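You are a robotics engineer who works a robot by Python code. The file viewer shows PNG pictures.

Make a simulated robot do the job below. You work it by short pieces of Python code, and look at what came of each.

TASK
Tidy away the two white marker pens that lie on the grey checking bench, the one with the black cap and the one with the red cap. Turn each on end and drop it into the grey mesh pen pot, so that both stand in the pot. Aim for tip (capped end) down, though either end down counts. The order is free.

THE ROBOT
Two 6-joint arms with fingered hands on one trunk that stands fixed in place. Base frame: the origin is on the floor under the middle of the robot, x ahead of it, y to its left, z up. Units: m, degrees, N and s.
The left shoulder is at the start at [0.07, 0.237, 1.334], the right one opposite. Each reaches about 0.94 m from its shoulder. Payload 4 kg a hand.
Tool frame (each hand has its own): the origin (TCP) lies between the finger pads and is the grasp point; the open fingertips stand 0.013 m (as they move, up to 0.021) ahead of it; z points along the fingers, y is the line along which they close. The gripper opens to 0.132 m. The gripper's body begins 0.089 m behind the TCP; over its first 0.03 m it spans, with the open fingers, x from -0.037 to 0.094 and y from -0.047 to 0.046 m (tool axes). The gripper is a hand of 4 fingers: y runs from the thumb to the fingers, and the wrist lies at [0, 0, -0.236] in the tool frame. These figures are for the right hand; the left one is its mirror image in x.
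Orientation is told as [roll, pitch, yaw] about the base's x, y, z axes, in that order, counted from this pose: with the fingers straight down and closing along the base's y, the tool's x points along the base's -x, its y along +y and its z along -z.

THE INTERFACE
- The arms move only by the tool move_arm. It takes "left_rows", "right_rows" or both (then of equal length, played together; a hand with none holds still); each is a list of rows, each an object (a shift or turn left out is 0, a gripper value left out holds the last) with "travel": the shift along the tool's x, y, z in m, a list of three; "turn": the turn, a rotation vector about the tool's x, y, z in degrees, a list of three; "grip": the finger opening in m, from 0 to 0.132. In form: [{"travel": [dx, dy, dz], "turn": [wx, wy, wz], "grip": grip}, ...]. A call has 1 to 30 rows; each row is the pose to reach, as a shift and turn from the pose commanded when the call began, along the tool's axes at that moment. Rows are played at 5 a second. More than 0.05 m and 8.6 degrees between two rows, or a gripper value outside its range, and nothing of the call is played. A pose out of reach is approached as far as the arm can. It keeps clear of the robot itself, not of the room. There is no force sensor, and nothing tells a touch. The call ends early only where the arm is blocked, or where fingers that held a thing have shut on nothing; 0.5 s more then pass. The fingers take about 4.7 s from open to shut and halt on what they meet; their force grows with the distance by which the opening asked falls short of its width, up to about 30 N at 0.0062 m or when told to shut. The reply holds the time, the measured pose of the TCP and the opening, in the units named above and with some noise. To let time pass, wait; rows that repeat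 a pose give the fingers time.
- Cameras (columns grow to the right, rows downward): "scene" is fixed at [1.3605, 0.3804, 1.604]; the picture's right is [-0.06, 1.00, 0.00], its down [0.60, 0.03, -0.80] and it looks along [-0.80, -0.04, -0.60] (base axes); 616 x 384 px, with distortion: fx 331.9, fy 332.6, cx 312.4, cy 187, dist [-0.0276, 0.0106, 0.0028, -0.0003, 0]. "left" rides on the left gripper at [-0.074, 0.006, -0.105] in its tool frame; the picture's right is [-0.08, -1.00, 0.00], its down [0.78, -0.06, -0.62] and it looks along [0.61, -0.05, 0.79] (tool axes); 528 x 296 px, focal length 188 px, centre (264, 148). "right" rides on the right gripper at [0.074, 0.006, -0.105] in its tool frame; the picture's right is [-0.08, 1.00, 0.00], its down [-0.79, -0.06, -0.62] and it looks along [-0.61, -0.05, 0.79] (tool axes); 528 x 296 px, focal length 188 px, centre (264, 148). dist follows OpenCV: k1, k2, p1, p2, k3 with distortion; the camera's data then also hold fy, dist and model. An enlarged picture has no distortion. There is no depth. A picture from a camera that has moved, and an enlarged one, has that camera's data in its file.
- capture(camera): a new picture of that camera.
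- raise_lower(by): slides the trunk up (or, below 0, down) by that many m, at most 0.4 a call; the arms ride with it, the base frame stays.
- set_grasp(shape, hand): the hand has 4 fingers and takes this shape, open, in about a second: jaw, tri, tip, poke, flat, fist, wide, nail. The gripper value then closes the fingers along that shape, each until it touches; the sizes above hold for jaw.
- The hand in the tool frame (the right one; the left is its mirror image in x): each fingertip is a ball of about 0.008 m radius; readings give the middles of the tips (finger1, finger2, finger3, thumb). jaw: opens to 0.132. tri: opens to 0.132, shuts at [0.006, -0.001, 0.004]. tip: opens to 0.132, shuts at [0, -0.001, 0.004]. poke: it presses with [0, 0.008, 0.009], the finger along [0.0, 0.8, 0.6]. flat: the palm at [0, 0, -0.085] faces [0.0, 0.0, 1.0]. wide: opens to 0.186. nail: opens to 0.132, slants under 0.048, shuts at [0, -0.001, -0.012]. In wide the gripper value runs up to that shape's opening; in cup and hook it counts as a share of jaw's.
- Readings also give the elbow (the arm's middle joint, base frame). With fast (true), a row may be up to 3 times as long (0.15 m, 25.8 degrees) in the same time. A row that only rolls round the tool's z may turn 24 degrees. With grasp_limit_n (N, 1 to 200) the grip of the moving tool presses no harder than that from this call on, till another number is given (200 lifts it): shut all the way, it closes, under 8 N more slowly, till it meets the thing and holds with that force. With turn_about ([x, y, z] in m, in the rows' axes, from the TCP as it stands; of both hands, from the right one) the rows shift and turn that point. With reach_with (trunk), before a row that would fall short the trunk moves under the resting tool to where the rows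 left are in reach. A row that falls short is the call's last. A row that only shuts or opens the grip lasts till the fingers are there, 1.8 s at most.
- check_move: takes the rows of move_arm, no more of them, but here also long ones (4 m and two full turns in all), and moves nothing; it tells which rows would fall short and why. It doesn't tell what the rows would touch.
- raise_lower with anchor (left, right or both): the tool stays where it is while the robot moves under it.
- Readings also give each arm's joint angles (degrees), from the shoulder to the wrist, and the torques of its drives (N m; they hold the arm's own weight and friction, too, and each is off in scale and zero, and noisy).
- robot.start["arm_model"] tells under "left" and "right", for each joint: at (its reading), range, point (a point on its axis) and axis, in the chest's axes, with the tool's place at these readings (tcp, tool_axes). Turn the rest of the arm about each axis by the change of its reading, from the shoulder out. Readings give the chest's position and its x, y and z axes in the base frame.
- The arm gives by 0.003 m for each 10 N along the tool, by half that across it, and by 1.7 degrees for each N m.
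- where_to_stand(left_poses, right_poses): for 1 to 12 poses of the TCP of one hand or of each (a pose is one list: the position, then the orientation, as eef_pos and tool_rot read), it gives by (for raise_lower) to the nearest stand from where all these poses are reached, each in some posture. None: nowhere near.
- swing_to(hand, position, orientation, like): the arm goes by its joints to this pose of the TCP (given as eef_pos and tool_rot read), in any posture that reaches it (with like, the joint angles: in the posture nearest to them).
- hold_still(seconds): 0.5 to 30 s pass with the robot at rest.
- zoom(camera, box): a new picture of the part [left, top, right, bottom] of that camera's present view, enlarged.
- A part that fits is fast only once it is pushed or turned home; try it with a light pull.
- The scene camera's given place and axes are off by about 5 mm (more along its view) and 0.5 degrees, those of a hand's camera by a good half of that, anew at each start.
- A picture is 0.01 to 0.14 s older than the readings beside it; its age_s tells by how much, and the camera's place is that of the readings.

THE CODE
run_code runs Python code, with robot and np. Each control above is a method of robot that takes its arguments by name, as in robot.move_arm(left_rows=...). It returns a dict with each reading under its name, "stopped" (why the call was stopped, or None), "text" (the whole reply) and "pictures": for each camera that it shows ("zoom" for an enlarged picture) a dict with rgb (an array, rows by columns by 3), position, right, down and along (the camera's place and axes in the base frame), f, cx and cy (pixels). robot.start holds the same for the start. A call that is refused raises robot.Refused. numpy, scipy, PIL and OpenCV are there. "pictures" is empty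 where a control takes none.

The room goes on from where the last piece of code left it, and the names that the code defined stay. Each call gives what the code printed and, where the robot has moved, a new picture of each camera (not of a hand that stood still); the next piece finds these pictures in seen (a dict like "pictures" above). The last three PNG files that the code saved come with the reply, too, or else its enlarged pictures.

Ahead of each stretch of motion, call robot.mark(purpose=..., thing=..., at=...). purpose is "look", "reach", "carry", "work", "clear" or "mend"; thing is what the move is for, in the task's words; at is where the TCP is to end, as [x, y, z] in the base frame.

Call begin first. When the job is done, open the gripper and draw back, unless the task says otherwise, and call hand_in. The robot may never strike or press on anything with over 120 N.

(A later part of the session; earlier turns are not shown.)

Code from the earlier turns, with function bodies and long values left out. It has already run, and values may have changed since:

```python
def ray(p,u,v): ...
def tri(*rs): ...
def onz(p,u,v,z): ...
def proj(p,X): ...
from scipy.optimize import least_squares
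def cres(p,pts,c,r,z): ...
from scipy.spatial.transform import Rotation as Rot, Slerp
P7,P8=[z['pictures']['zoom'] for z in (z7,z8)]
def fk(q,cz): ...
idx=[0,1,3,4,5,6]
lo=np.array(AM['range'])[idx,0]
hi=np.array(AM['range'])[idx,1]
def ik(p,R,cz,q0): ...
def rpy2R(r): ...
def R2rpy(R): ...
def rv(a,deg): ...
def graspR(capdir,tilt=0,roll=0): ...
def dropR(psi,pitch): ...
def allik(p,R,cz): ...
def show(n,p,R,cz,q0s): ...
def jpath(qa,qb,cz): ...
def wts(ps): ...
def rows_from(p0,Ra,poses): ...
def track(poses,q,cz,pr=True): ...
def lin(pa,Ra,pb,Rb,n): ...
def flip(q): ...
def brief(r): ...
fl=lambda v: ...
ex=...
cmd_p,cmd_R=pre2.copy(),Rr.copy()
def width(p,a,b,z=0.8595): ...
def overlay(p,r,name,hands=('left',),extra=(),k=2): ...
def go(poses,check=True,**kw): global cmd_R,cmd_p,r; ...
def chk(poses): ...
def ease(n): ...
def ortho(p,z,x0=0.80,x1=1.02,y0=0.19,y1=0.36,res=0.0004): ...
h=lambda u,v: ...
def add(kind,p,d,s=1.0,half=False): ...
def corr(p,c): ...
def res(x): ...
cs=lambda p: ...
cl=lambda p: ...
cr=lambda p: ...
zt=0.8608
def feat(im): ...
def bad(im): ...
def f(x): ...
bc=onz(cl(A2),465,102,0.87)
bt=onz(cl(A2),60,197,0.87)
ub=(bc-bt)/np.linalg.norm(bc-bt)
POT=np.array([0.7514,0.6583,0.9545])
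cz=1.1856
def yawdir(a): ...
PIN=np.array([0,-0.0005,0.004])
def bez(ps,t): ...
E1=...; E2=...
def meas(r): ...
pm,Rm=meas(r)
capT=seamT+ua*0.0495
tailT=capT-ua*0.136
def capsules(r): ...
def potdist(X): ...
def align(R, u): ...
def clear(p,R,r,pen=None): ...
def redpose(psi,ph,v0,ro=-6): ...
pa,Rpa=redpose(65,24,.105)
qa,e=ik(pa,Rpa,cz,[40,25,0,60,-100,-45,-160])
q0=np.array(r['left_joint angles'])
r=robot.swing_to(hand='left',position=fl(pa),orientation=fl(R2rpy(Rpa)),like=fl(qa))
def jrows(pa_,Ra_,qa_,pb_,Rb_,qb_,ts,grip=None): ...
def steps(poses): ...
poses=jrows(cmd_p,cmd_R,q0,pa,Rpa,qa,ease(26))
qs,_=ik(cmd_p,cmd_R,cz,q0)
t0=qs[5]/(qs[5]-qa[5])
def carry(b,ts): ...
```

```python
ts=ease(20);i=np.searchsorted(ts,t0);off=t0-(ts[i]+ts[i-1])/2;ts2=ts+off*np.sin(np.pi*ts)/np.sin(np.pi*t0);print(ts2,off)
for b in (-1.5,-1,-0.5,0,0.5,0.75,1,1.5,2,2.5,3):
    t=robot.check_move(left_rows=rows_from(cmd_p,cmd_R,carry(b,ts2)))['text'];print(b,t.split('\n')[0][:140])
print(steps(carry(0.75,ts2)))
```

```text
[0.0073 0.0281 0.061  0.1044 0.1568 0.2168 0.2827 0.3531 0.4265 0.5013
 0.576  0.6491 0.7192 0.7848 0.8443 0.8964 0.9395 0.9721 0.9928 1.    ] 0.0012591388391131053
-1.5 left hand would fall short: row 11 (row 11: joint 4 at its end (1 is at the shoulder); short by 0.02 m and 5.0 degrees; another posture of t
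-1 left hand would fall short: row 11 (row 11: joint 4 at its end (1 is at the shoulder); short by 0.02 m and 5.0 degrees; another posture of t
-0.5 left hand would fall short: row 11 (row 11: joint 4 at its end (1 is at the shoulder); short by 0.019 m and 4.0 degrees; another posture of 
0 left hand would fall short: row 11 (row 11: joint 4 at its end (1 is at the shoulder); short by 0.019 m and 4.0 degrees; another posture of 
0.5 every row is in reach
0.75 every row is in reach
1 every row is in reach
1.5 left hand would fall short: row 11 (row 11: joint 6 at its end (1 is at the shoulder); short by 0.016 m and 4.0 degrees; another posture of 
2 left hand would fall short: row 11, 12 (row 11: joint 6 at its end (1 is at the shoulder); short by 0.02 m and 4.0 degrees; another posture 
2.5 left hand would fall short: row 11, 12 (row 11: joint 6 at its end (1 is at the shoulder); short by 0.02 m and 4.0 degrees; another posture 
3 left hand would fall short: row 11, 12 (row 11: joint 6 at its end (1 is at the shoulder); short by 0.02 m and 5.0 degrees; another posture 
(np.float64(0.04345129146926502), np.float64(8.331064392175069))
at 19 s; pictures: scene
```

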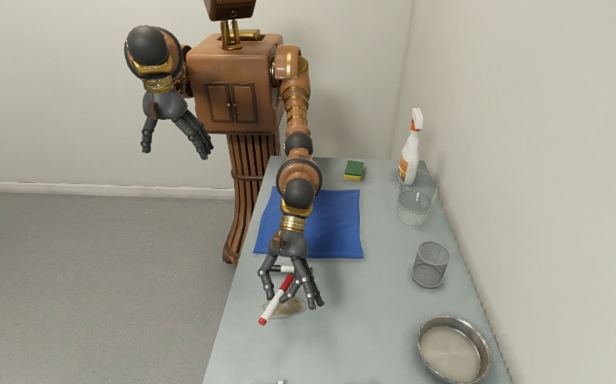

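```python
poses=carry(0.75,ease(24))
if not chk(poses): poses=carry(0.75,ts2)
go(poses)
def looks():
    global E1,E2,E3,pm,Rm
    E1=robot.zoom(camera='left',box=[130,20,400,270])['pictures']['zoom']
    E2=robot.zoom(camera='scene',box=[370,185,490,300])['pictures']['zoom']
    E3=robot.zoom(camera='scene',box=[270,120,450,290])['pictures']['zoom']
    rim=[POT+0.0411*np.array([np.cos(a),np.sin(a),0]) for a in np.linspace(0,6.28,24)]
    pm,Rm=meas(r);ex=rim+[pm+Rm@capT,pm+Rm@tailT]
    overlay(cl(E1),r,'o1.png',extra=ex);overlay(cs(E2),r,'o2.png',extra=ex);overlay(cs(E3),r,'o3.png')
looks()
```

```text
every row is in reach
left fingertips at the last pose, as now bent (base frame): [[0.667, 0.693, 1.071], [0.742, 0.672, 1.06], [0.674, 0.709, 1.028], [0.768, 0.657, 1.063]]
stopped None
time_s 24.9
left_eef_pos [0.7526, 0.6621, 1.0605]
left_tool_rot [-166.8, -65.4, -129.4]
left_width 0.0093
left_fingertips [[-0.0228, 0.0873, -0.0011], [0.0, 0.0123, 0.0054], [0.0232, 0.0931, -0.0035], [0.0004, -0.0169, 0.0042]]
left_joint angles [46.0, 21.6, 0.0, 45.2, -103.1, -52.4, -158.8]
left_joint torques [23.09, 7.03, -0.43, 8.78, -0.82, -0.29, -0.11]
left_elbow [0.333, 0.3691, 0.9752]
chest position [0.0001, 0.0002, 1.1835]
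cmd [0.7518 0.6618 1.0595] [-166.7877  -65.3045 -129.4888]
at 25 s; pictures: scene, left, o1.png, o2.png, o3.png
```

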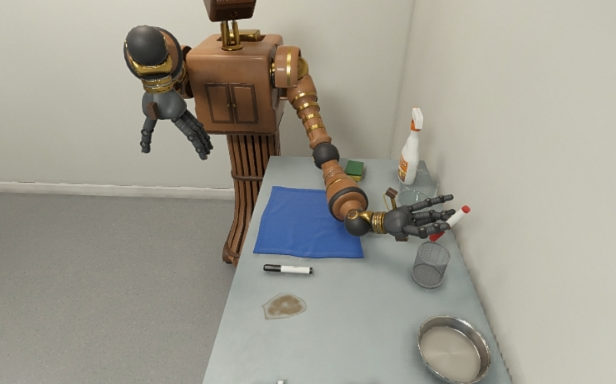

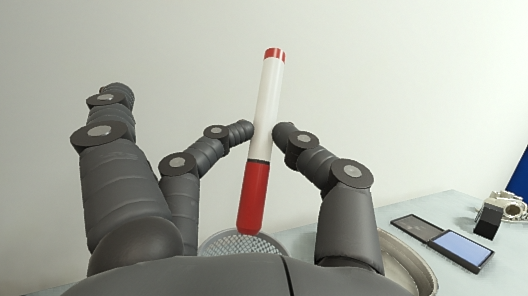

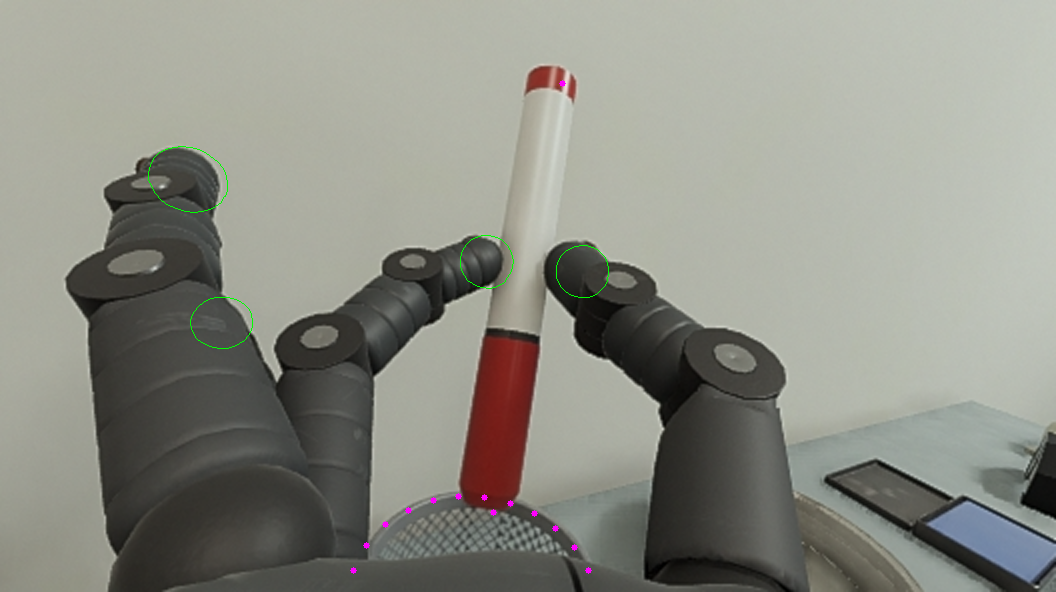

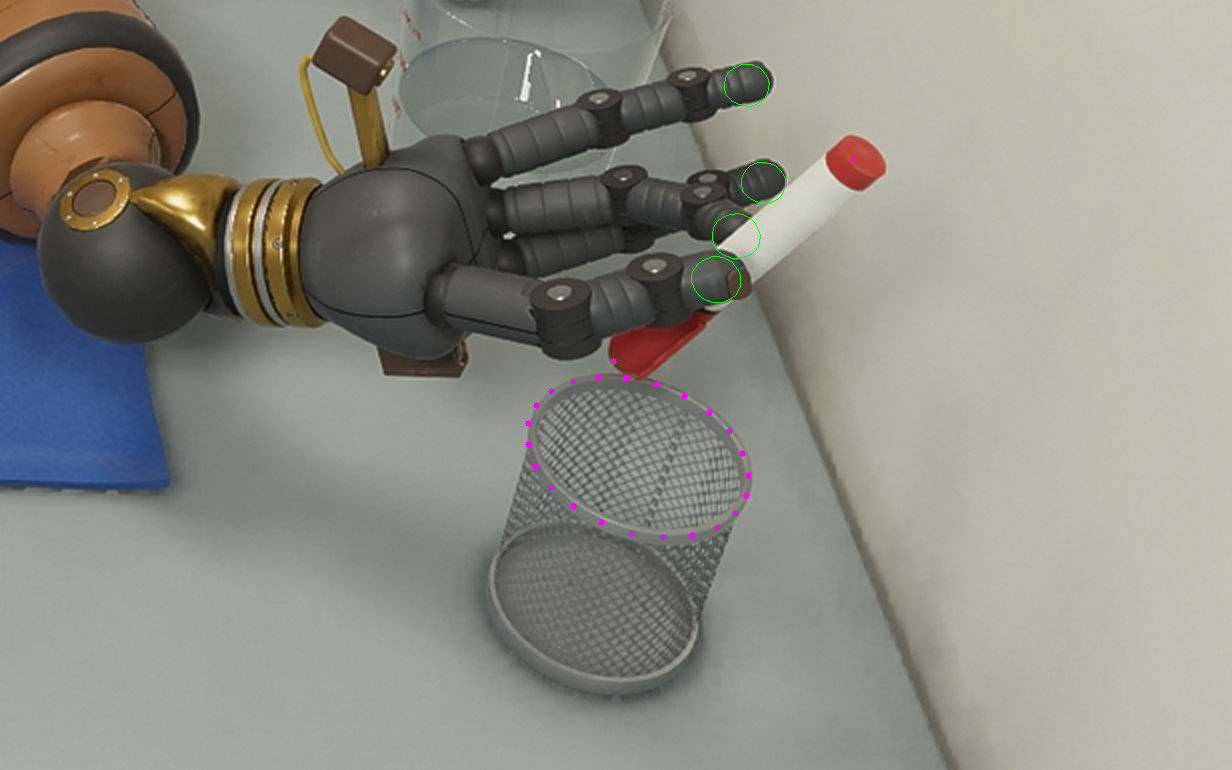

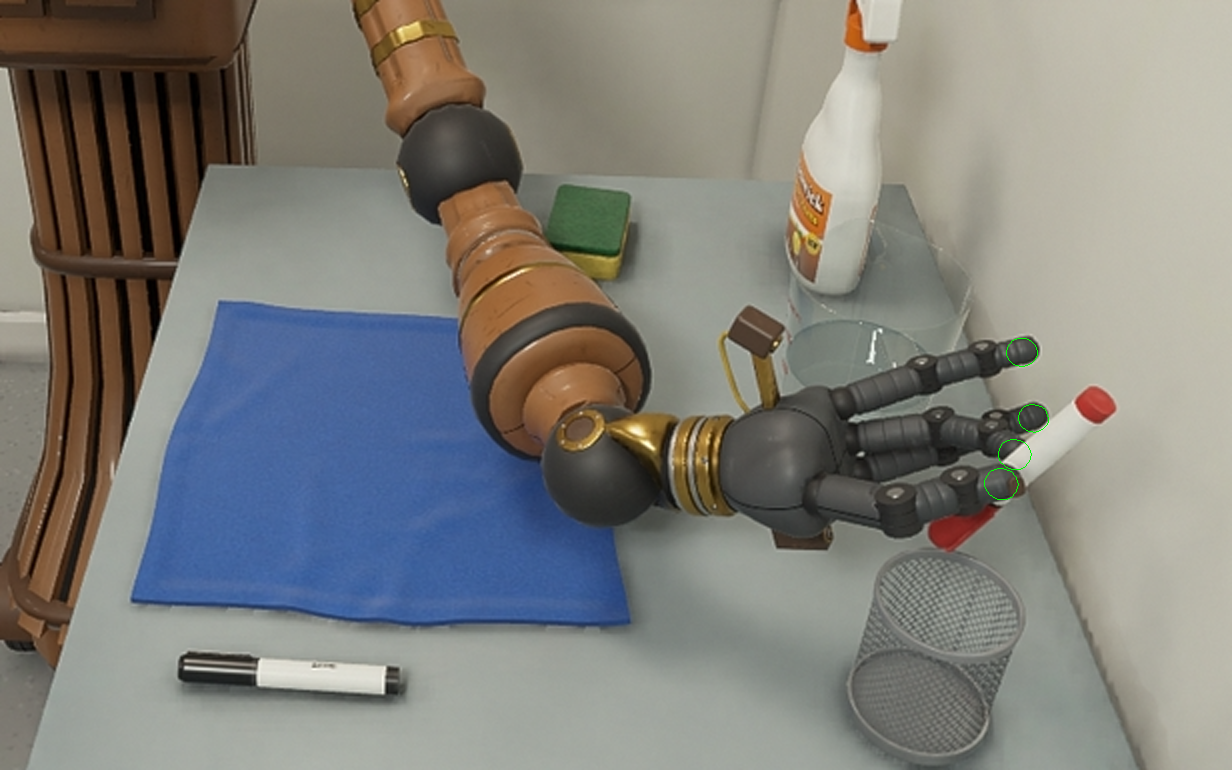

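```python
cz=1.184
pd_,Rd=redpose(67,20.5,.051)
sl=Slerp([0,1],Rot.from_matrix([cmd_R,Rd]))
poses=[(cmd_p+(pd_-cmd_p)*t,sl(t).as_matrix(),None) for t in ease(7)]
q=track(poses[-1:],np.array(r['left_joint angles']),cz);print(clear(pd_,Rd,r,(capT,tailT)))
if chk(poses):
    go(poses);looks()
```

```text
[0.752 0.663 1.006] [  49.   20.    0.   34. -106.  -56. -152.] e0.0 dq11 elb [0.344 0.358 0.986] wr [0.666 0.459 0.923]
{'f1': 48, 'f3': 13, 'f2': 21, 'th': 25, 'palm': 26, 'palm2': 24, 'cam': 99, 'pen': 8}
every row is in reach
left fingertips at the last pose, as now bent (base frame): [[0.668, 0.693, 1.018], [0.743, 0.673, 1.006], [0.672, 0.705, 0.974], [0.769, 0.659, 1.009]]
stopped None
time_s 26.5
left_eef_pos [0.7525, 0.6627, 1.0054]
left_tool_rot [-164.3, -68.7, -130.0]
left_width 0.0096
left_fingertips [[-0.0227, 0.0884, -0.0014], [0.0, 0.0123, 0.0054], [0.0231, 0.0909, -0.0028], [0.0004, -0.0169, 0.0042]]
left_joint angles [48.3, 19.8, 0.0, 34.8, -105.9, -55.8, -152.5]
left_joint torques [23.83, 6.66, -0.45, 8.87, -0.73, -0.39, -0.16]
left_elbow [0.3431, 0.359, 0.9856]
chest position [0.0, 0.0003, 1.1835]
cmd [0.7522 0.6631 1.0055] [-164.3804  -68.6763 -129.7056]
at 27 s; pictures: scene, left, o1.png, o2.png, o3.png
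```

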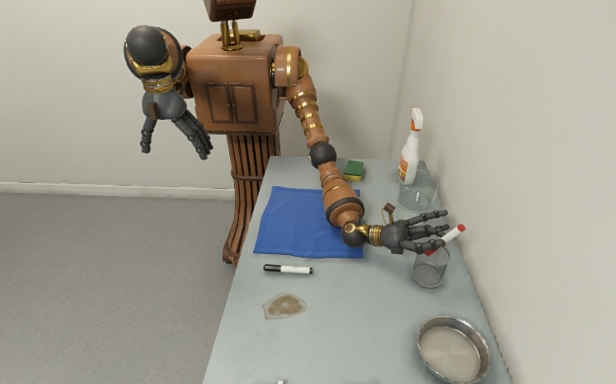

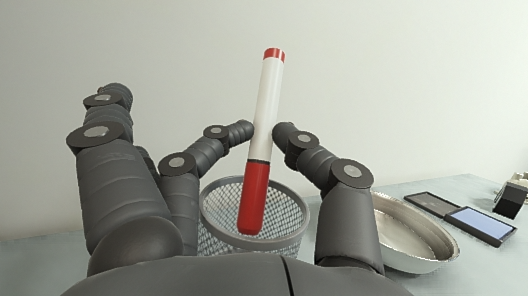

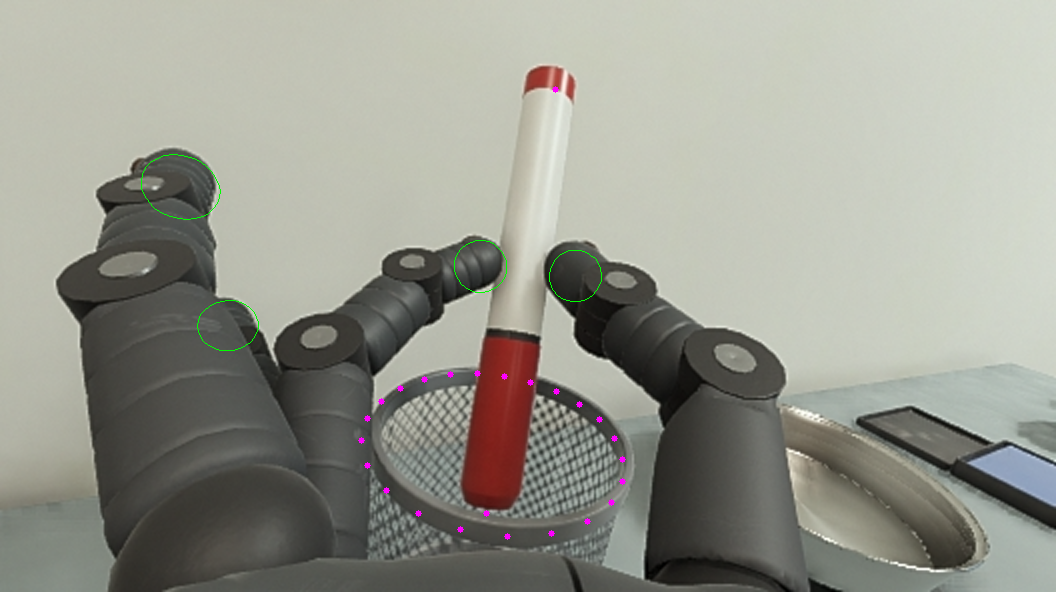

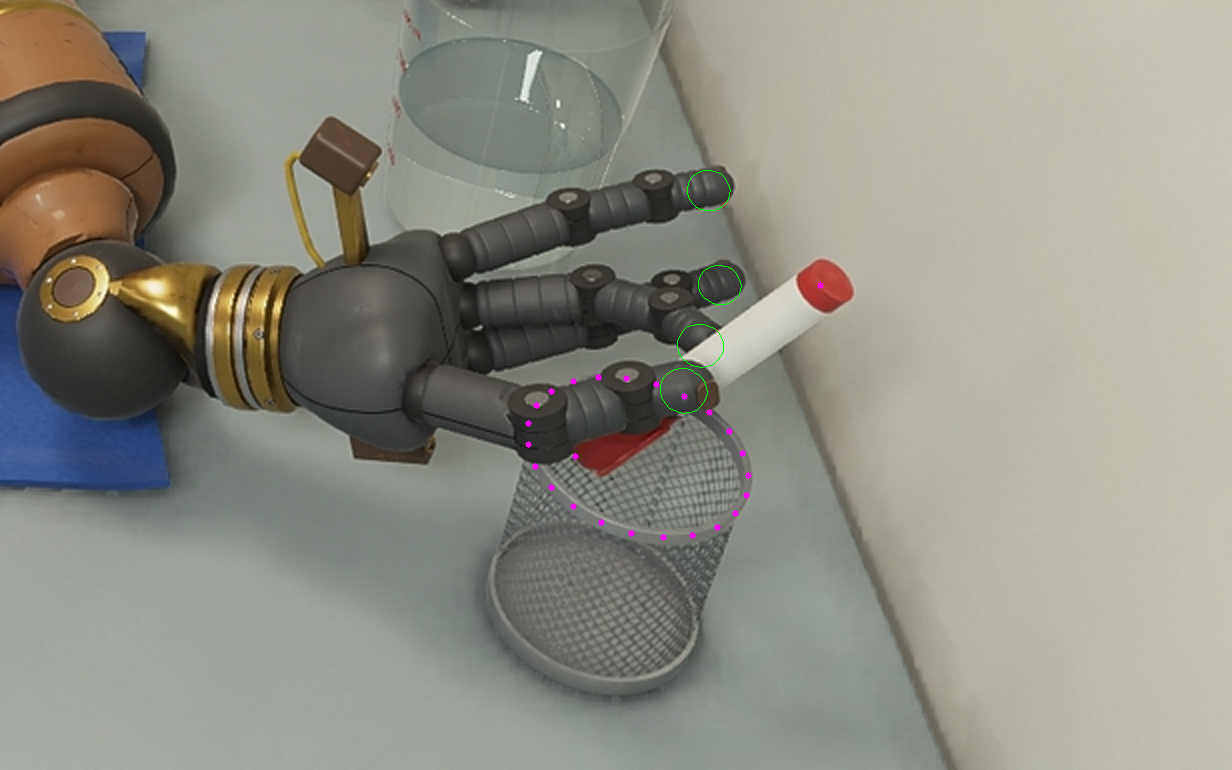

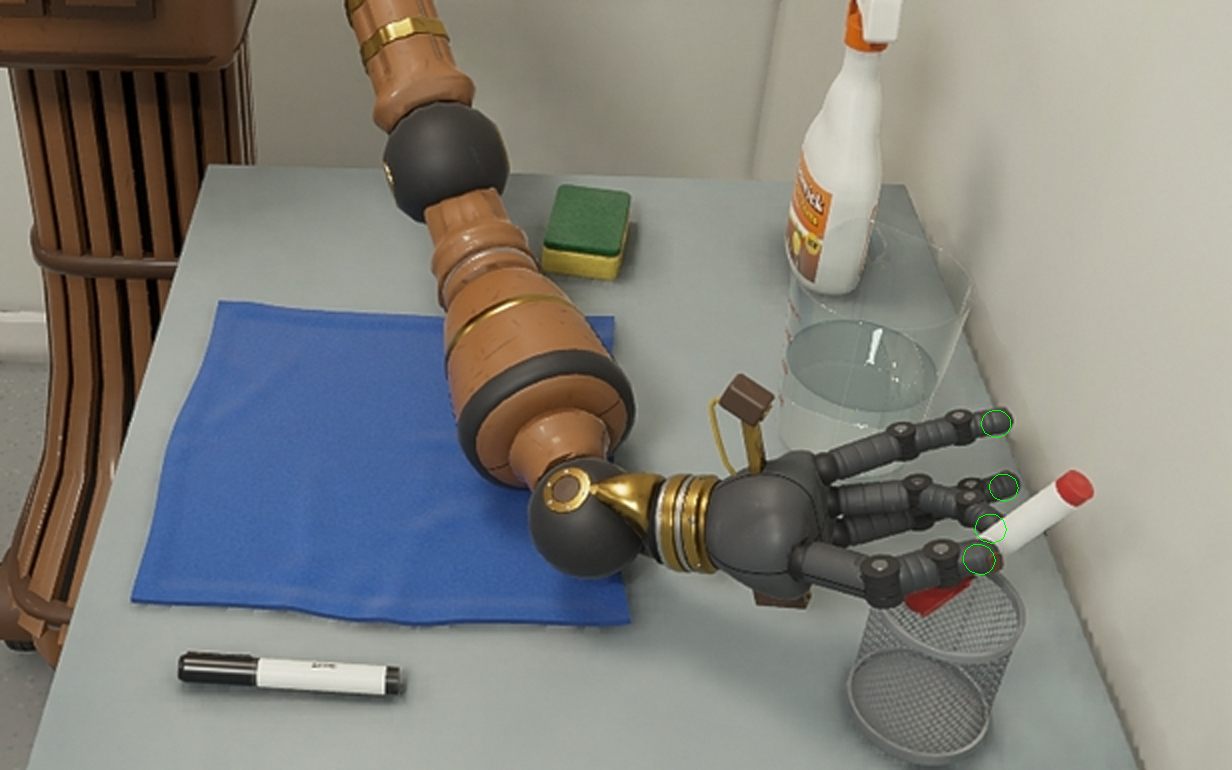

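```python
F1,F2=E1,E2
robot.mark(purpose='clear',thing='white marker pen with the red cap',at=fl(cmd_p))
go([(cmd_p,cmd_R,0.036)]);looks()
```

```text
stopped None
time_s 28.5
left_eef_pos [0.7533, 0.6626, 1.0069]
left_tool_rot [-164.3, -68.7, -130.1]
left_width 0.0365
left_fingertips [[-0.0229, 0.1024, -0.0122], [0.0, 0.0259, 0.0046], [0.0228, 0.1004, -0.0097], [-0.0008, -0.0278, 0.0033]]
left_joint angles [48.2, 19.8, 0.0, 34.9, -105.8, -55.8, -152.5]
left_joint torques [23.25, 7.3, -0.5, 8.61, -0.73, -0.4, -0.13]
left_elbow [0.3409, 0.3571, 0.9838]
chest position [-0.0004, 0.0006, 1.1852]
cmd [0.7522 0.6631 1.0055] [-164.3804  -68.6763 -129.7056]
at 29 s; pictures: scene, left, o1.png, o2.png, o3.png
```

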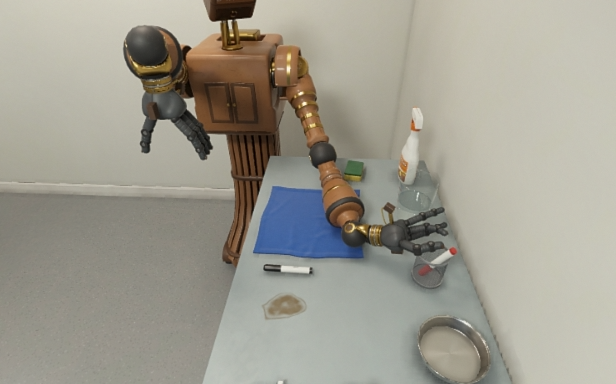

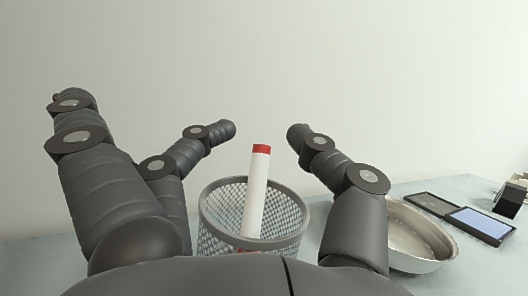

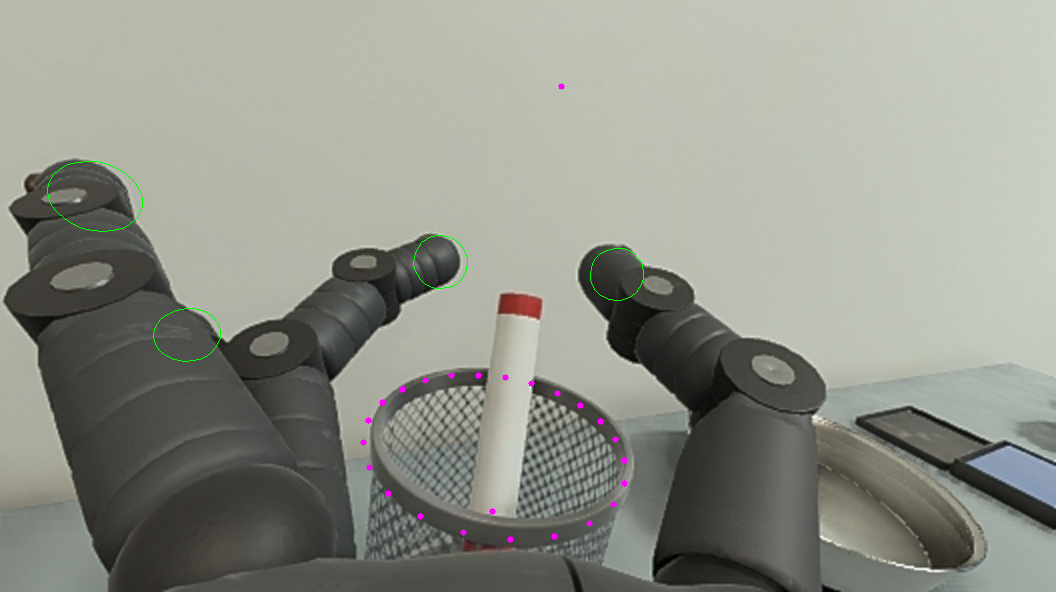

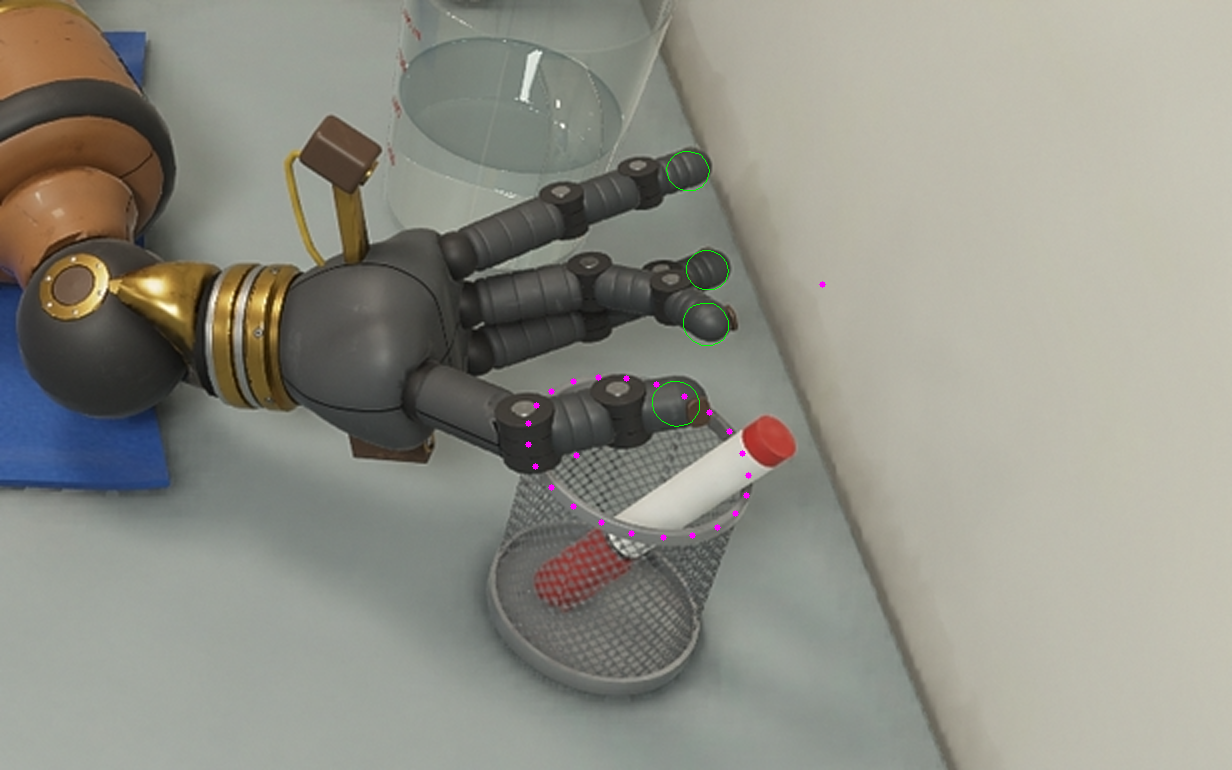

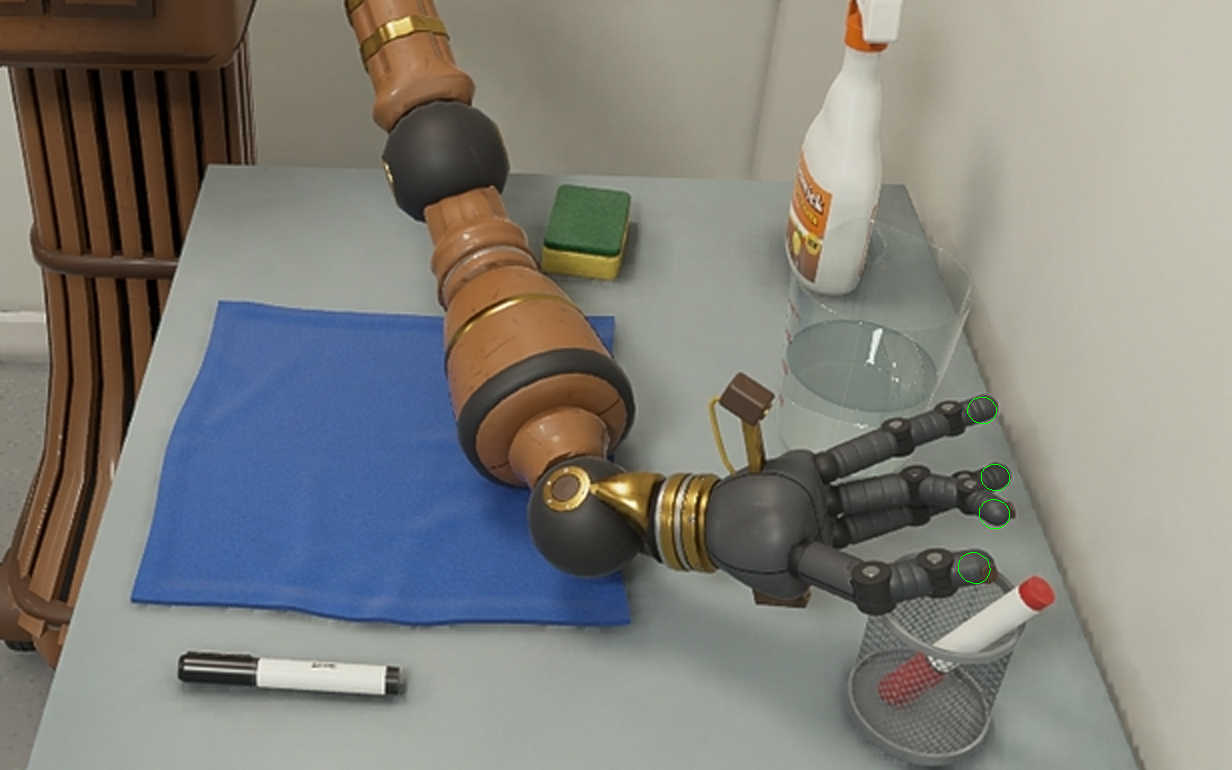

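```python
rtop=tri(ray(cl(E1),520/2,298/2),ray(cs(E2),773/2,438/2));print('red top',rtop)
rbot=onz(cs(E2),552/2,588/2,zt+0.008);print('red bottom',rbot,np.linalg.norm(rbot-rtop[0]));rtop=rtop[0]
G=robot.zoom(camera='scene',box=[258,252,318,288])['pictures']['zoom']
print('black moved?',np.abs(G['rgb'].astype(int)-P7['rgb'].astype(int)).mean(),onz(cs(G),56,170,.87),onz(cs(G),559,198,.87),bc,bt)
gb=bc-ub*0.088;gb[2]=zt+0.009
for t,ro in ((15,2),(20,2),(20,3),(25,4)):
    R=graspR(-ub,t,-ro);show(f'blk{t},{ro}',gb-R@PIN,R,cz,[[75,5,0,30,0,-80,0]])
Rb=graspR(-ub,18,-2.5);pgb=gb-Rb@PIN
pb=pgb+[-0.004,0,0.045];qb,e=ik(pb,Rb,cz,[75,5,0,30,0,-80,0]);print(pb,qb,e)
qs,_=ik(cmd_p,cmd_R,cz,r['left_joint angles'])
def trap(n,a=0.15):
    t=np.linspace(0,1,2001);v=np.minimum(1,np.minimum(t,1-t)/a);s=np.cumsum(v);s/=s[-1];return np.interp(np.linspace(0,1,n+1)[1:],t,s)
def resample(fn,n,a=0.15):
    T=np.linspace(0,1,201);P_=[fn(t) for t in T]
    d=[np.hypot(np.linalg.norm(a_[0]-b_[0])/0.05,np.degrees(Rot.from_matrix(a_[1].T@b_[1]).magnitude())/8.6) for a_,b_ in zip(P_,P_[1:])]
    s=np.r_[0,np.cumsum(d)];return [fn(t)+(None,) for t in np.interp(trap(n,a),s/s[-1],T)]
def report(poses,pen=None,q=None):
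    q=np.array(r['left_joint angles']) if q is None else q
    for p,R,_ in poses:
        q,e=ik(p,R,cz,q);pts=fk(q,cz)[2]
        H=np.vstack([p+np.linspace(a,b,8)@R.T for n,a,b,rad in capsules(r)]);rad=np.repeat([c[3] for c in capsules(r)],8)
        dred=(np.linalg.norm(H[:,None]-np.linspace(rbot,rtop,20)[None],axis=2).min(1)-rad-0.009).min()
        s=''
        if pen is not None:
            X=p+np.linspace(pen[0],pen[1],40)@R.T
            s=f" cap {X[0].round(3)} pen-red {1000*(np.linalg.norm(X[:,None]-np.linspace(rbot,rtop,40)[None],axis=2).min()-0.0185):.0f}"
        print(p.round(3),q.round(0),'e%.1f'%(e*1e3),'wr',pts[5].round(2),'elb %.2f'%pts[3][2],'pot',min(clear(p,R,r,pen).values()),'red %.0f'%(dred*1e3),'low %.3f'%(H[:,2]-rad).min(),'xmin %.2f'%H[:,0].min()+s)
sl=Slerp([0,1],Rot.from_matrix([cmd_R,Rb]));print(np.degrees(Rot.from_matrix(cmd_R.T@Rb).magnitude()))
qm,_=ik(cmd_p+[0,-0.03,0.10],dropR(60,15),cz,qs);qm[4:]=qs[4:]+[15,0,10];print(qm)
def fn(t):
    p,R,_=fk(bez([qs,qm,qb+[6,0,0,0,-15,0,-15],qb],t),cz);return (p,Rot.from_matrix(R).as_matrix())
poses=resample(fn,28);poses[-1]=(pb,Rb,None);print(steps(poses));report(poses)
```

```text
red top (array([0.7716, 0.696 , 0.9883]), [0.0004796532407267411, 0.00047965324072700655])
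red bottom [0.7473 0.6433 0.8688] 0.1328538497776629
black moved? 3.1393236633496375 [0.7532 0.209  0.87  ] [0.7553 0.3455 0.87  ] [0.7527 0.2091 0.87  ] [0.7549 0.3453 0.87  ]
blk15,2 d=0.694 | [ 69.  11.   0.  28.  19. -98.  -8.] e=0.0 elb z 1.087 wr [0.748 0.359 1.102]
blk20,2 d=0.699 | [ 72.  12.   0.  22.  24. -96. -11.] e=0.0 elb z 1.103 wr [0.748 0.379 1.096]
blk20,3 d=0.695 | [ 69.  12.   0.  27.  25. -97. -10.] e=0.0 elb z 1.088 wr [0.744 0.379 1.095]
blk25,4 d=0.697 | [ 70.  14.   0.  24.  30. -96. -12.] e=0.0 elb z 1.093 wr [0.741 0.399 1.087]
[0.7505 0.2984 0.9186] [  69.2726   11.8576    0.       34.5724   23.0622 -104.5591   -6.6676] 1.3689914518487675e-11
165.6283226183337
[  44.7476   21.1605    0.       55.3306  -91.3584  -56.0971 -141.9749]
(np.float64(0.03167674809829918), np.float64(10.356511366777177))
[0.752 0.663 1.008] [  49.   20.    0.   34. -106.  -56. -152.] e0.0 wr [0.67 0.46 0.93] elb 0.99 pot 13 red 28 low 0.923 xmin 0.65
[0.75  0.664 1.015] [  48.   20.    0.   36. -104.  -56. -150.] e0.0 wr [0.67 0.46 0.93] elb 0.98 pot 13 red 32 low 0.930 xmin 0.65
[0.747 0.665 1.023] [  48.   20.    0.   38. -101.  -57. -148.] e0.0 wr [0.67 0.46 0.94] elb 0.98 pot 14 red 36 low 0.938 xmin 0.65
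[0.743 0.668 1.028] [  49.   20.    0.   40.  -97.  -58. -144.] e0.0 wr [0.67 0.45 0.96] elb 0.99 pot 12 red 38 low 0.946 xmin 0.64
[0.739 0.67  1.03 ] [  49.   20.    0.   41.  -92.  -60. -138.] e0.0 wr [0.68 0.45 0.97] elb 0.99 pot 7 red 39 low 0.942 xmin 0.65
[0.736 0.672 1.028] [  50.   19.    0.   42.  -87.  -62. -133.] e0.0 wr [0.68 0.45 0.99] elb 0.99 pot 0 red 37 low 0.930 xmin 0.64
[0.734 0.673 1.024] [  51.   19.    0.   43.  -82.  -64. -128.] e0.0 wr [0.68 0.44 1.  ] elb 1.00 pot -6 red 35 low 0.918 xmin 0.63
[0.732 0.671 1.017] [  52.   19.    0.   43.  -77.  -66. -122.] e0.0 wr [0.69 0.44 1.01] elb 1.00 pot -12 red 27 low 0.907 xmin 0.63
[0.732 0.668 1.009] [  53.   19.    0.   44.  -72.  -68. -116.] e0.0 wr [0.69 0.44 1.02] elb 1.01 pot -12 red 12 low 0.897 xmin 0.63
[0.733 0.663 0.999] [  54.   18.    0.   44.  -67.  -70. -110.] e0.0 wr [0.7  0.43 1.03] elb 1.01 pot -12 red 3 low 0.889 xmin 0.63
[0.734 0.656 0.989] [  55.   18.    0.   43.  -62.  -72. -104.] e0.0 wr [0.7  0.43 1.04] elb 1.02 pot -12 red 13 low 0.882 xmin 0.63
[0.736 0.646 0.978] [ 56.  17.   0.  43. -57. -74. -98.] e0.0 wr [0.7  0.42 1.06] elb 1.02 pot -13 red 22 low 0.873 xmin 0.64
[0.739 0.633 0.967] [ 58.  17.   0.  43. -51. -76. -92.] e0.0 wr [0.71 0.42 1.07] elb 1.03 pot -12 red 27 low 0.867 xmin 0.64
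[0.743 0.618 0.956] [ 59.  17.   0.  43. -46. -79. -86.] e0.0 wr [0.71 0.42 1.08] elb 1.03 pot -4 red 38 low 0.864 xmin 0.65
[0.747 0.6   0.946] [ 60.  16.   0.  42. -41. -81. -80.] e0.0 wr [0.71 0.41 1.09] elb 1.04 pot -6 red 45 low 0.864 xmin 0.66
[0.751 0.58  0.936] [ 61.  16.   0.  42. -35. -83. -74.] e0.0 wr [0.72 0.41 1.1 ] elb 1.05 pot 6 red 55 low 0.868 xmin 0.67
[0.755 0.558 0.928] [ 62.  15.   0.  41. -30. -85. -67.] e0.0 wr [0.72 0.41 1.11] elb 1.05 pot 28 red 69 low 0.873 xmin 0.68
[0.759 0.533 0.922] [ 64.  15.   0.  40. -24. -88. -61.] e0.0 wr [0.72 0.4  1.12] elb 1.06 pot 53 red 87 low 0.881 xmin 0.69
[0.762 0.507 0.917] [ 65.  15.   0.  40. -19. -90. -54.] e0.0 wr [0.73 0.4  1.12] elb 1.06 pot 80 red 109 low 0.890 xmin 0.70
[0.764 0.478 0.915] [ 66.  14.   0.  39. -13. -92. -48.] e0.0 wr [0.73 0.39 1.13] elb 1.07 pot 110 red 135 low 0.898 xmin 0.71
[0.766 0.449 0.914] [ 67.  14.   0.  38.  -7. -95. -41.] e0.0 wr [0.73 0.39 1.14] elb 1.08 pot 143 red 166 low 0.898 xmin 0.72
[0.766 0.418 0.915] [ 68.  13.   0.  37.  -1. -97. -34.] e0.0 wr [0.74 0.39 1.15] elb 1.08 pot 174 red 198 low 0.898 xmin 0.71
[0.765 0.386 0.918] [ 69.  13.   0.  37.   5. -99. -27.] e0.0 wr [0.74 0.38 1.15] elb 1.09 pot 200 red 233 low 0.900 xmin 0.71
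[0.762 0.355 0.922] [  70.   12.    0.   36.   11. -102.  -20.] e0.0 wr [0.74 0.38 1.16] elb 1.09 pot 221 red 267 low 0.904 xmin 0.71
[0.758 0.329 0.924] [  70.   12.    0.   35.   16. -103.  -14.] e0.0 wr [0.74 0.37 1.16] elb 1.09 pot 236 red 286 low 0.907 xmin 0.71
[0.754 0.311 0.924] [  70.   12.    0.   35.   20. -104.  -10.] e0.0 wr [0.74 0.37 1.15] elb 1.09 pot 245 red 294 low 0.907 xmin 0.70
[0.752 0.301 0.921] [  70.   12.    0.   35.   22. -105.   -7.] e0.0 wr [0.74 0.37 1.15] elb 1.09 pot 249 red 298 low 0.904 xmin 0.70
[0.751 0.298 0.919] [  69.   12.    0.   35.   23. -105.   -7.] e0.0 wr [0.74 0.37 1.14] elb 1.09 pot 250 red 298 low 0.903 xmin 0.70
at 29 s; pictures: 114_zoom.png
```

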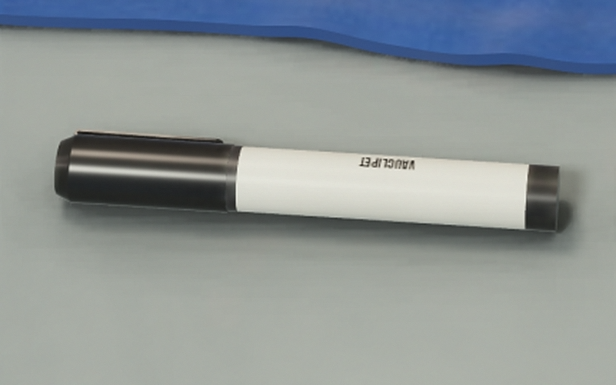

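```python
sl=Slerp([0,1],Rot.from_matrix([cmd_R,Rb]))
pb=pgb+[-0.004,0.0,0.05]
def fn(t):
    return (bez([cmd_p,[0.752,0.62,1.13],[0.75,0.44,1.04],pb],t),sl(np.clip(t**1.15,0,1)).as_matrix())
poses=resample(fn,28,0.12);poses[-1]=(pb,Rb,None);print(steps(poses));report(poses);chk(poses)
```

```text
(np.float64(0.01934256701122549), np.float64(6.962388804312991))
[0.752 0.662 1.009] [  47.   20.    0.   37. -105.  -55. -154.] e0.0 wr [0.66 0.46 0.93] elb 0.98 pot 15 red 30 low 0.925 xmin 0.65
[0.752 0.658 1.018] [  44.   21.    0.   44. -101.  -52. -160.] e0.0 wr [0.65 0.46 0.94] elb 0.97 pot 22 red 35 low 0.935 xmin 0.65
[0.752 0.651 1.03 ] [  40.   22.    0.   54.  -94.  -47. -169.] e0.0 wr [0.64 0.46 0.95] elb 0.95 pot 35 red 45 low 0.949 xmin 0.65
[0.752 0.641 1.043] [  36.   24.    0.   59.  -93.  -41. -172.] e11.4 wr [0.62 0.47 0.96] elb 0.94 pot 52 red 59 low 0.963 xmin 0.66
[0.752 0.629 1.052] [  33.   26.    0.   63.  -94.  -35. -172.] e24.6 wr [0.6  0.48 0.96] elb 0.93 pot 67 red 71 low 0.976 xmin 0.66
[0.752 0.616 1.059] [  30.   29.    0.   67.  -94.  -29. -172.] e36.0 wr [0.59 0.49 0.96] elb 0.93 pot 81 red 83 low 0.986 xmin 0.65
[0.752 0.603 1.063] [  27.   32.    0.   71.  -93.  -22. -172.] e45.5 wr [0.57 0.5  0.96] elb 0.93 pot 93 red 94 low 0.996 xmin 0.65
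[0.752 0.589 1.065] [  25.   35.    0.   74.  -92.  -16. -172.] e53.4 wr [0.56 0.51 0.97] elb 0.93 pot 99 red 105 low 1.004 xmin 0.64
[0.751 0.574 1.065] [  23.   38.    0.   76.  -91.   -9. -172.] e59.8 wr [0.54 0.53 0.98] elb 0.94 pot 105 red 110 low 1.012 xmin 0.64
[0.751 0.559 1.064] [  22.   41.    0.   78.  -91.   -1. -172.] e64.7 wr [0.53 0.54 0.99] elb 0.94 pot 112 red 113 low 1.018 xmin 0.63
[0.751 0.543 1.062] [  24.   43.    0.   93. -164.   35.  -98.] e7.5 wr [0.52 0.49 1.08] elb 0.96 pot 118 red 116 low 1.024 xmin 0.63
[0.751 0.527 1.058] [  24.   43.    0.   94. -159.   39. -105.] e0.0 wr [0.52 0.48 1.09] elb 0.96 pot 123 red 121 low 1.022 xmin 0.63
[0.751 0.511 1.053] [  26.   43.    0.   94. -150.   43. -114.] e0.0 wr [0.52 0.48 1.11] elb 0.96 pot 128 red 126 low 1.020 xmin 0.63
[0.751 0.495 1.047] [  28.   43.    0.   94. -143.   49. -123.] e0.0 wr [0.53 0.48 1.12] elb 0.97 pot 129 red 133 low 1.017 xmin 0.63
[0.751 0.478 1.04 ] [  30.   42.    0.   93. -138.   55. -130.] e0.0 wr [0.53 0.48 1.13] elb 0.97 pot 130 red 143 low 1.010 xmin 0.63
[0.751 0.462 1.032] [  33.   40.    0.   91. -135.   61. -136.] e0.0 wr [0.54 0.48 1.14] elb 0.97 pot 133 red 154 low 1.003 xmin 0.64
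[0.751 0.446 1.024] [  36.   38.    0.   89. -133.   68. -142.] e0.0 wr [0.55 0.48 1.15] elb 0.97 pot 138 red 167 low 0.995 xmin 0.64
[0.751 0.429 1.015] [  39.   36.    0.   87. -132.   75. -147.] e0.0 wr [0.57 0.47 1.16] elb 0.98 pot 145 red 183 low 0.986 xmin 0.65
[0.751 0.413 1.005] [  42.   33.    0.   83. -133.   81. -152.] e0.0 wr [0.58 0.47 1.16] elb 0.98 pot 156 red 200 low 0.977 xmin 0.66
[0.75  0.397 0.995] [  45.   30.    0.   80. -134.   87. -156.] e0.0 wr [0.6  0.46 1.17] elb 0.99 pot 169 red 217 low 0.968 xmin 0.66
[0.75  0.38  0.985] [  48.   27.    0.   76. -137.   92. -161.] e0.0 wr [0.62 0.45 1.17] elb 1.00 pot 184 red 233 low 0.959 xmin 0.67
[0.75  0.365 0.974] [  52.   24.    0.   71. -139.   97. -165.] e0.0 wr [0.64 0.44 1.17] elb 1.01 pot 198 red 248 low 0.950 xmin 0.68
[0.75  0.349 0.963] [  55.   21.    0.   65. -143.  101. -170.] e0.0 wr [0.66 0.43 1.17] elb 1.02 pot 213 red 262 low 0.940 xmin 0.69
[0.75  0.333 0.951] [  57.   18.    0.   61. -146.  104. -172.] e7.9 wr [0.68 0.41 1.16] elb 1.03 pot 223 red 275 low 0.930 xmin 0.69
[0.75  0.318 0.94 ] [  59.   16.    0.   58. -149.  106. -172.] e21.2 wr [0.69 0.39 1.16] elb 1.03 pot 234 red 285 low 0.921 xmin 0.69
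[0.75  0.307 0.931] [  60.   14.    0.   55. -152.  108. -172.] e31.4 wr [0.7  0.37 1.15] elb 1.04 pot 244 red 293 low 0.913 xmin 0.70
[0.75  0.301 0.925] [  60.   13.    0.   54. -153.  109. -172.] e37.6 wr [0.71 0.37 1.15] elb 1.04 pot 249 red 298 low 0.909 xmin 0.70
[0.751 0.298 0.924] [  61.   12.    0.   53. -153.  109. -172.] e39.7 wr [0.71 0.36 1.15] elb 1.04 pot 251 red 300 low 0.908 xmin 0.70
left hand would fall short: row 4, 5, 6, 7, 8, 9, 10, 11, 12, 13, 14, 15, 16, 17, 18, 19, 20, 21, 22, 23, 24, 25, 26, 27, 28 (row 4: joint 6 at its end (1 is at the shoulder); short by 0.012 m and 5.0 degrees; another posture of the arm reaches the last pose; with reach_with the robot looks for a place from which the rows are in reach)
left fingertips at the last pose, as now bent (base frame): [[0.851, 0.279, 0.947], [0.777, 0.296, 0.92], [0.851, 0.322, 0.93], [0.723, 0.298, 0.92]]
at 29 s; pictures: scene
```

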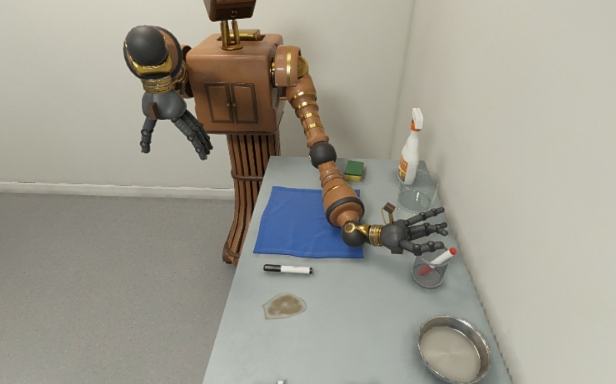

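```python
JUG=np.array([0.495,0.665])
def handpts(r,pen=None):
    cp=capsules(r)+[('blk',[.042,0,-.105],[.042,0,-.135],.014)]+([('pen',pen[0],pen[1],.0095)] if pen is not None else [])
    return np.vstack([np.linspace(a,b,5) for n,a,b,rad in cp]),np.repeat([c[3] for c in cp],5)
def optpath(qs,qb,pen=None,m0=0.012,m1=0.05,nc=3,init=None,low1=0.03,low0=0.03):
    Hl,rad=handpts(r,pen);T=np.linspace(0,1,25)
    def ctrl(x):
        c=[qs]
        for a in x.reshape(nc,6):
            q=np.zeros(7);q[idx]=a;c.append(q)
        return c+[qb]
    def f(x):
        c=ctrl(x);out=[];prev=None
        for t in T:
            q=bez(c,t);p,R,pts=fk(q,cz);H=p+Hl@R.T
            m=min(0.05,m0+0.2*t,m1+0.2*(1-t))
            dp=(potdist(H)-rad).min();dr=(np.linalg.norm(H-rtop,axis=1)-rad-0.012).min()
            dj=(np.hypot(np.maximum(0,np.linalg.norm(H[:,:2]-JUG,axis=1)-0.10),np.maximum(0,H[:,2]-1.02))-rad).min()
            low=(H[:,2]-rad).min()-zt
            out+=[300*max(0,m-dp),300*max(0,m-dr),300*max(0,0.03-dj),300*max(0,min(0.06,low1+0.3*(1-t),low0+0.3*t)-low),300*max(0,0.965-pts[3][2])]
            out+=list(np.maximum(0,lo+6-q[idx]))+list(np.maximum(0,q[idx]-hi+6))+[max(0,25-q[3]),max(0,q[5]+25)]
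            if prev is not None:
                out+=list((p-prev[0])/0.03)+list(Rot.from_matrix(prev[1].T@R).as_rotvec(degrees=True)/8.6)+list((q-prev[2])/15)
            prev=(p,R,q)
        return np.array(out)
    x0=np.concatenate([(qs+(qb-qs)*(i+1)/(nc+1))[idx] for i in range(nc)]) if init is None else np.concatenate([a[idx] for a in init])
    s=least_squares(f,x0,max_nfev=40);c=ctrl(s.x);print(np.array(c).round(0))
    def fn(t):
        p,R,_=fk(bez(c,t),cz);return (p,Rot.from_matrix(R).as_matrix())
    return fn
qb,e=ik(pb,Rb,cz,qb)
fn=optpath(qs,qb,init=[qs+[12,-3,0,10,0,10,0],(qs+qb)/2+[12,-5,0,10,0,15,0],qb+[6,0,0,0,-15,15,-20]])
poses=resample(fn,30,0.1);poses[-1]=(pb,Rb,None);print(steps(poses));report(poses);chk(poses)
```

```text
[[  49.   20.    0.   34. -106.  -56. -152.]
 [  66.    2.    0.   38.  -98.  -83. -155.]
 [  74.    0.    0.   35.  -52. -102.  -94.]
 [  79.   10.    0.   29.  -12. -116.  -43.]
 [  70.   12.    0.   35.   23. -105.   -6.]]
(np.float64(0.024993170287307444), np.float64(8.317031719431586))
[0.753 0.659 1.01 ] [  49.   19.    0.   34. -106.  -57. -152.] e0.0 wr [0.67 0.45 0.93] elb 0.99 pot 13 red 30 low 0.925 xmin 0.65
[0.756 0.647 1.022] [  51.   18.    0.   34. -105.  -59. -152.] e0.0 wr [0.68 0.44 0.94] elb 0.99 pot 18 red 39 low 0.936 xmin 0.65
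[0.759 0.629 1.039] [  53.   16.    0.   35. -104.  -62. -151.] e0.0 wr [0.69 0.42 0.96] elb 1.00 pot 29 red 58 low 0.954 xmin 0.66
[0.76  0.611 1.055] [  55.   14.    0.   35. -101.  -66. -150.] e0.0 wr [0.71 0.39 0.98] elb 1.01 pot 39 red 78 low 0.973 xmin 0.66
[0.759 0.597 1.066] [  57.   12.    0.   35.  -98.  -70. -147.] e0.0 wr [0.72 0.37 1.01] elb 1.02 pot 42 red 89 low 0.985 xmin 0.66
[0.758 0.584 1.073] [  59.   10.    0.   35.  -94.  -73. -144.] e0.0 wr [0.73 0.35 1.03] elb 1.03 pot 45 red 96 low 0.983 xmin 0.66
[0.756 0.573 1.075] [  61.    9.    0.   36.  -91.  -77. -140.] e0.0 wr [0.73 0.34 1.05] elb 1.04 pot 51 red 104 low 0.978 xmin 0.67
[0.754 0.562 1.075] [  63.    8.    0.   36.  -87.  -80. -136.] e0.0 wr [0.74 0.33 1.07] elb 1.05 pot 61 red 113 low 0.971 xmin 0.67
[0.752 0.553 1.071] [  64.    7.    0.   36.  -83.  -83. -131.] e0.0 wr [0.74 0.32 1.08] elb 1.06 pot 73 red 124 low 0.964 xmin 0.67
[0.751 0.543 1.066] [  65.    6.    0.   35.  -78.  -85. -127.] e0.0 wr [0.75 0.31 1.1 ] elb 1.06 pot 88 red 136 low 0.958 xmin 0.67
[0.75  0.533 1.059] [  67.    6.    0.   35.  -74.  -88. -121.] e0.0 wr [0.75 0.3  1.11] elb 1.07 pot 104 red 149 low 0.951 xmin 0.67
[0.749 0.523 1.051] [  68.    5.    0.   35.  -69.  -90. -116.] e0.0 wr [0.75 0.3  1.12] elb 1.08 pot 108 red 158 low 0.946 xmin 0.67
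[0.747 0.513 1.042] [  69.    5.    0.   35.  -65.  -93. -110.] e0.0 wr [0.75 0.3  1.14] elb 1.08 pot 114 red 165 low 0.942 xmin 0.66
[0.746 0.502 1.032] [  70.    5.    0.   35.  -60.  -95. -104.] e0.0 wr [0.75 0.29 1.15] elb 1.09 pot 122 red 170 low 0.939 xmin 0.67
[0.746 0.491 1.022] [ 71.   5.   0.  34. -55. -97. -98.] e0.0 wr [0.75 0.29 1.15] elb 1.10 pot 127 red 174 low 0.933 xmin 0.67
[0.745 0.479 1.013] [ 71.   5.   0.  34. -50. -99. -92.] e0.0 wr [0.75 0.3  1.16] elb 1.10 pot 129 red 179 low 0.929 xmin 0.67
[0.743 0.466 1.003] [  72.    5.    0.   34.  -45. -101.  -86.] e0.0 wr [0.75 0.3  1.17] elb 1.11 pot 133 red 185 low 0.927 xmin 0.67
[0.742 0.454 0.993] [  73.    6.    0.   33.  -39. -102.  -79.] e0.0 wr [0.75 0.3  1.17] elb 1.11 pot 140 red 191 low 0.926 xmin 0.67
[0.741 0.44  0.984] [  73.    6.    0.   33.  -34. -104.  -72.] e0.0 wr [0.75 0.31 1.18] elb 1.11 pot 150 red 199 low 0.927 xmin 0.68
[0.74  0.427 0.976] [  74.    7.    0.   33.  -28. -105.  -66.] e0.0 wr [0.75 0.31 1.18] elb 1.11 pot 162 red 207 low 0.928 xmin 0.68
[0.739 0.413 0.968] [  74.    7.    0.   33.  -23. -106.  -59.] e0.0 wr [0.75 0.32 1.18] elb 1.12 pot 175 red 217 low 0.930 xmin 0.69
[0.738 0.399 0.961] [  74.    8.    0.   32.  -17. -107.  -52.] e0.0 wr [0.75 0.33 1.19] elb 1.12 pot 191 red 227 low 0.933 xmin 0.70
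[0.738 0.385 0.954] [  74.    8.    0.   32.  -11. -108.  -45.] e0.0 wr [0.75 0.33 1.18] elb 1.12 pot 207 red 240 low 0.934 xmin 0.70
[0.738 0.37  0.948] [  74.    9.    0.   32.   -5. -108.  -38.] e0.0 wr [0.75 0.34 1.18] elb 1.12 pot 223 red 254 low 0.929 xmin 0.70
[0.739 0.355 0.942] [  73.   10.    0.   33.    1. -108.  -30.] e0.0 wr [0.75 0.35 1.18] elb 1.11 pot 237 red 269 low 0.925 xmin 0.69
[0.741 0.34  0.936] [  73.   11.    0.   33.    7. -108.  -23.] e0.0 wr [0.75 0.36 1.17] elb 1.11 pot 241 red 285 low 0.921 xmin 0.69
[0.744 0.324 0.931] [  72.   11.    0.   33.   14. -107.  -16.] e0.0 wr [0.75 0.36 1.16] elb 1.10 pot 245 red 296 low 0.916 xmin 0.69
[0.747 0.31  0.927] [  71.   12.    0.   34.   19. -106.  -11.] e0.0 wr [0.74 0.37 1.16] elb 1.10 pot 248 red 298 low 0.911 xmin 0.70
[0.75  0.301 0.924] [  70.   12.    0.   35.   22. -105.   -8.] e0.0 wr [0.74 0.37 1.15] elb 1.09 pot 250 red 299 low 0.908 xmin 0.70
[0.751 0.298 0.924] [  70.   12.    0.   35.   23. -105.   -6.] e0.0 wr [0.74 0.37 1.15] elb 1.09 pot 251 red 300 low 0.908 xmin 0.70
left hand would fall short: row 26 (row 26: the arm is stretched; short by 0.016 m and 347.0 degrees; another posture of the arm reaches the last pose; with reach_with the robot looks for a place from which the rows are in reach)
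left fingertips at the last pose, as now bent (base frame): [[0.851, 0.279, 0.947], [0.777, 0.296, 0.92], [0.851, 0.322, 0.93], [0.723, 0.298, 0.92]]
at 29 s; pictures: scene
```

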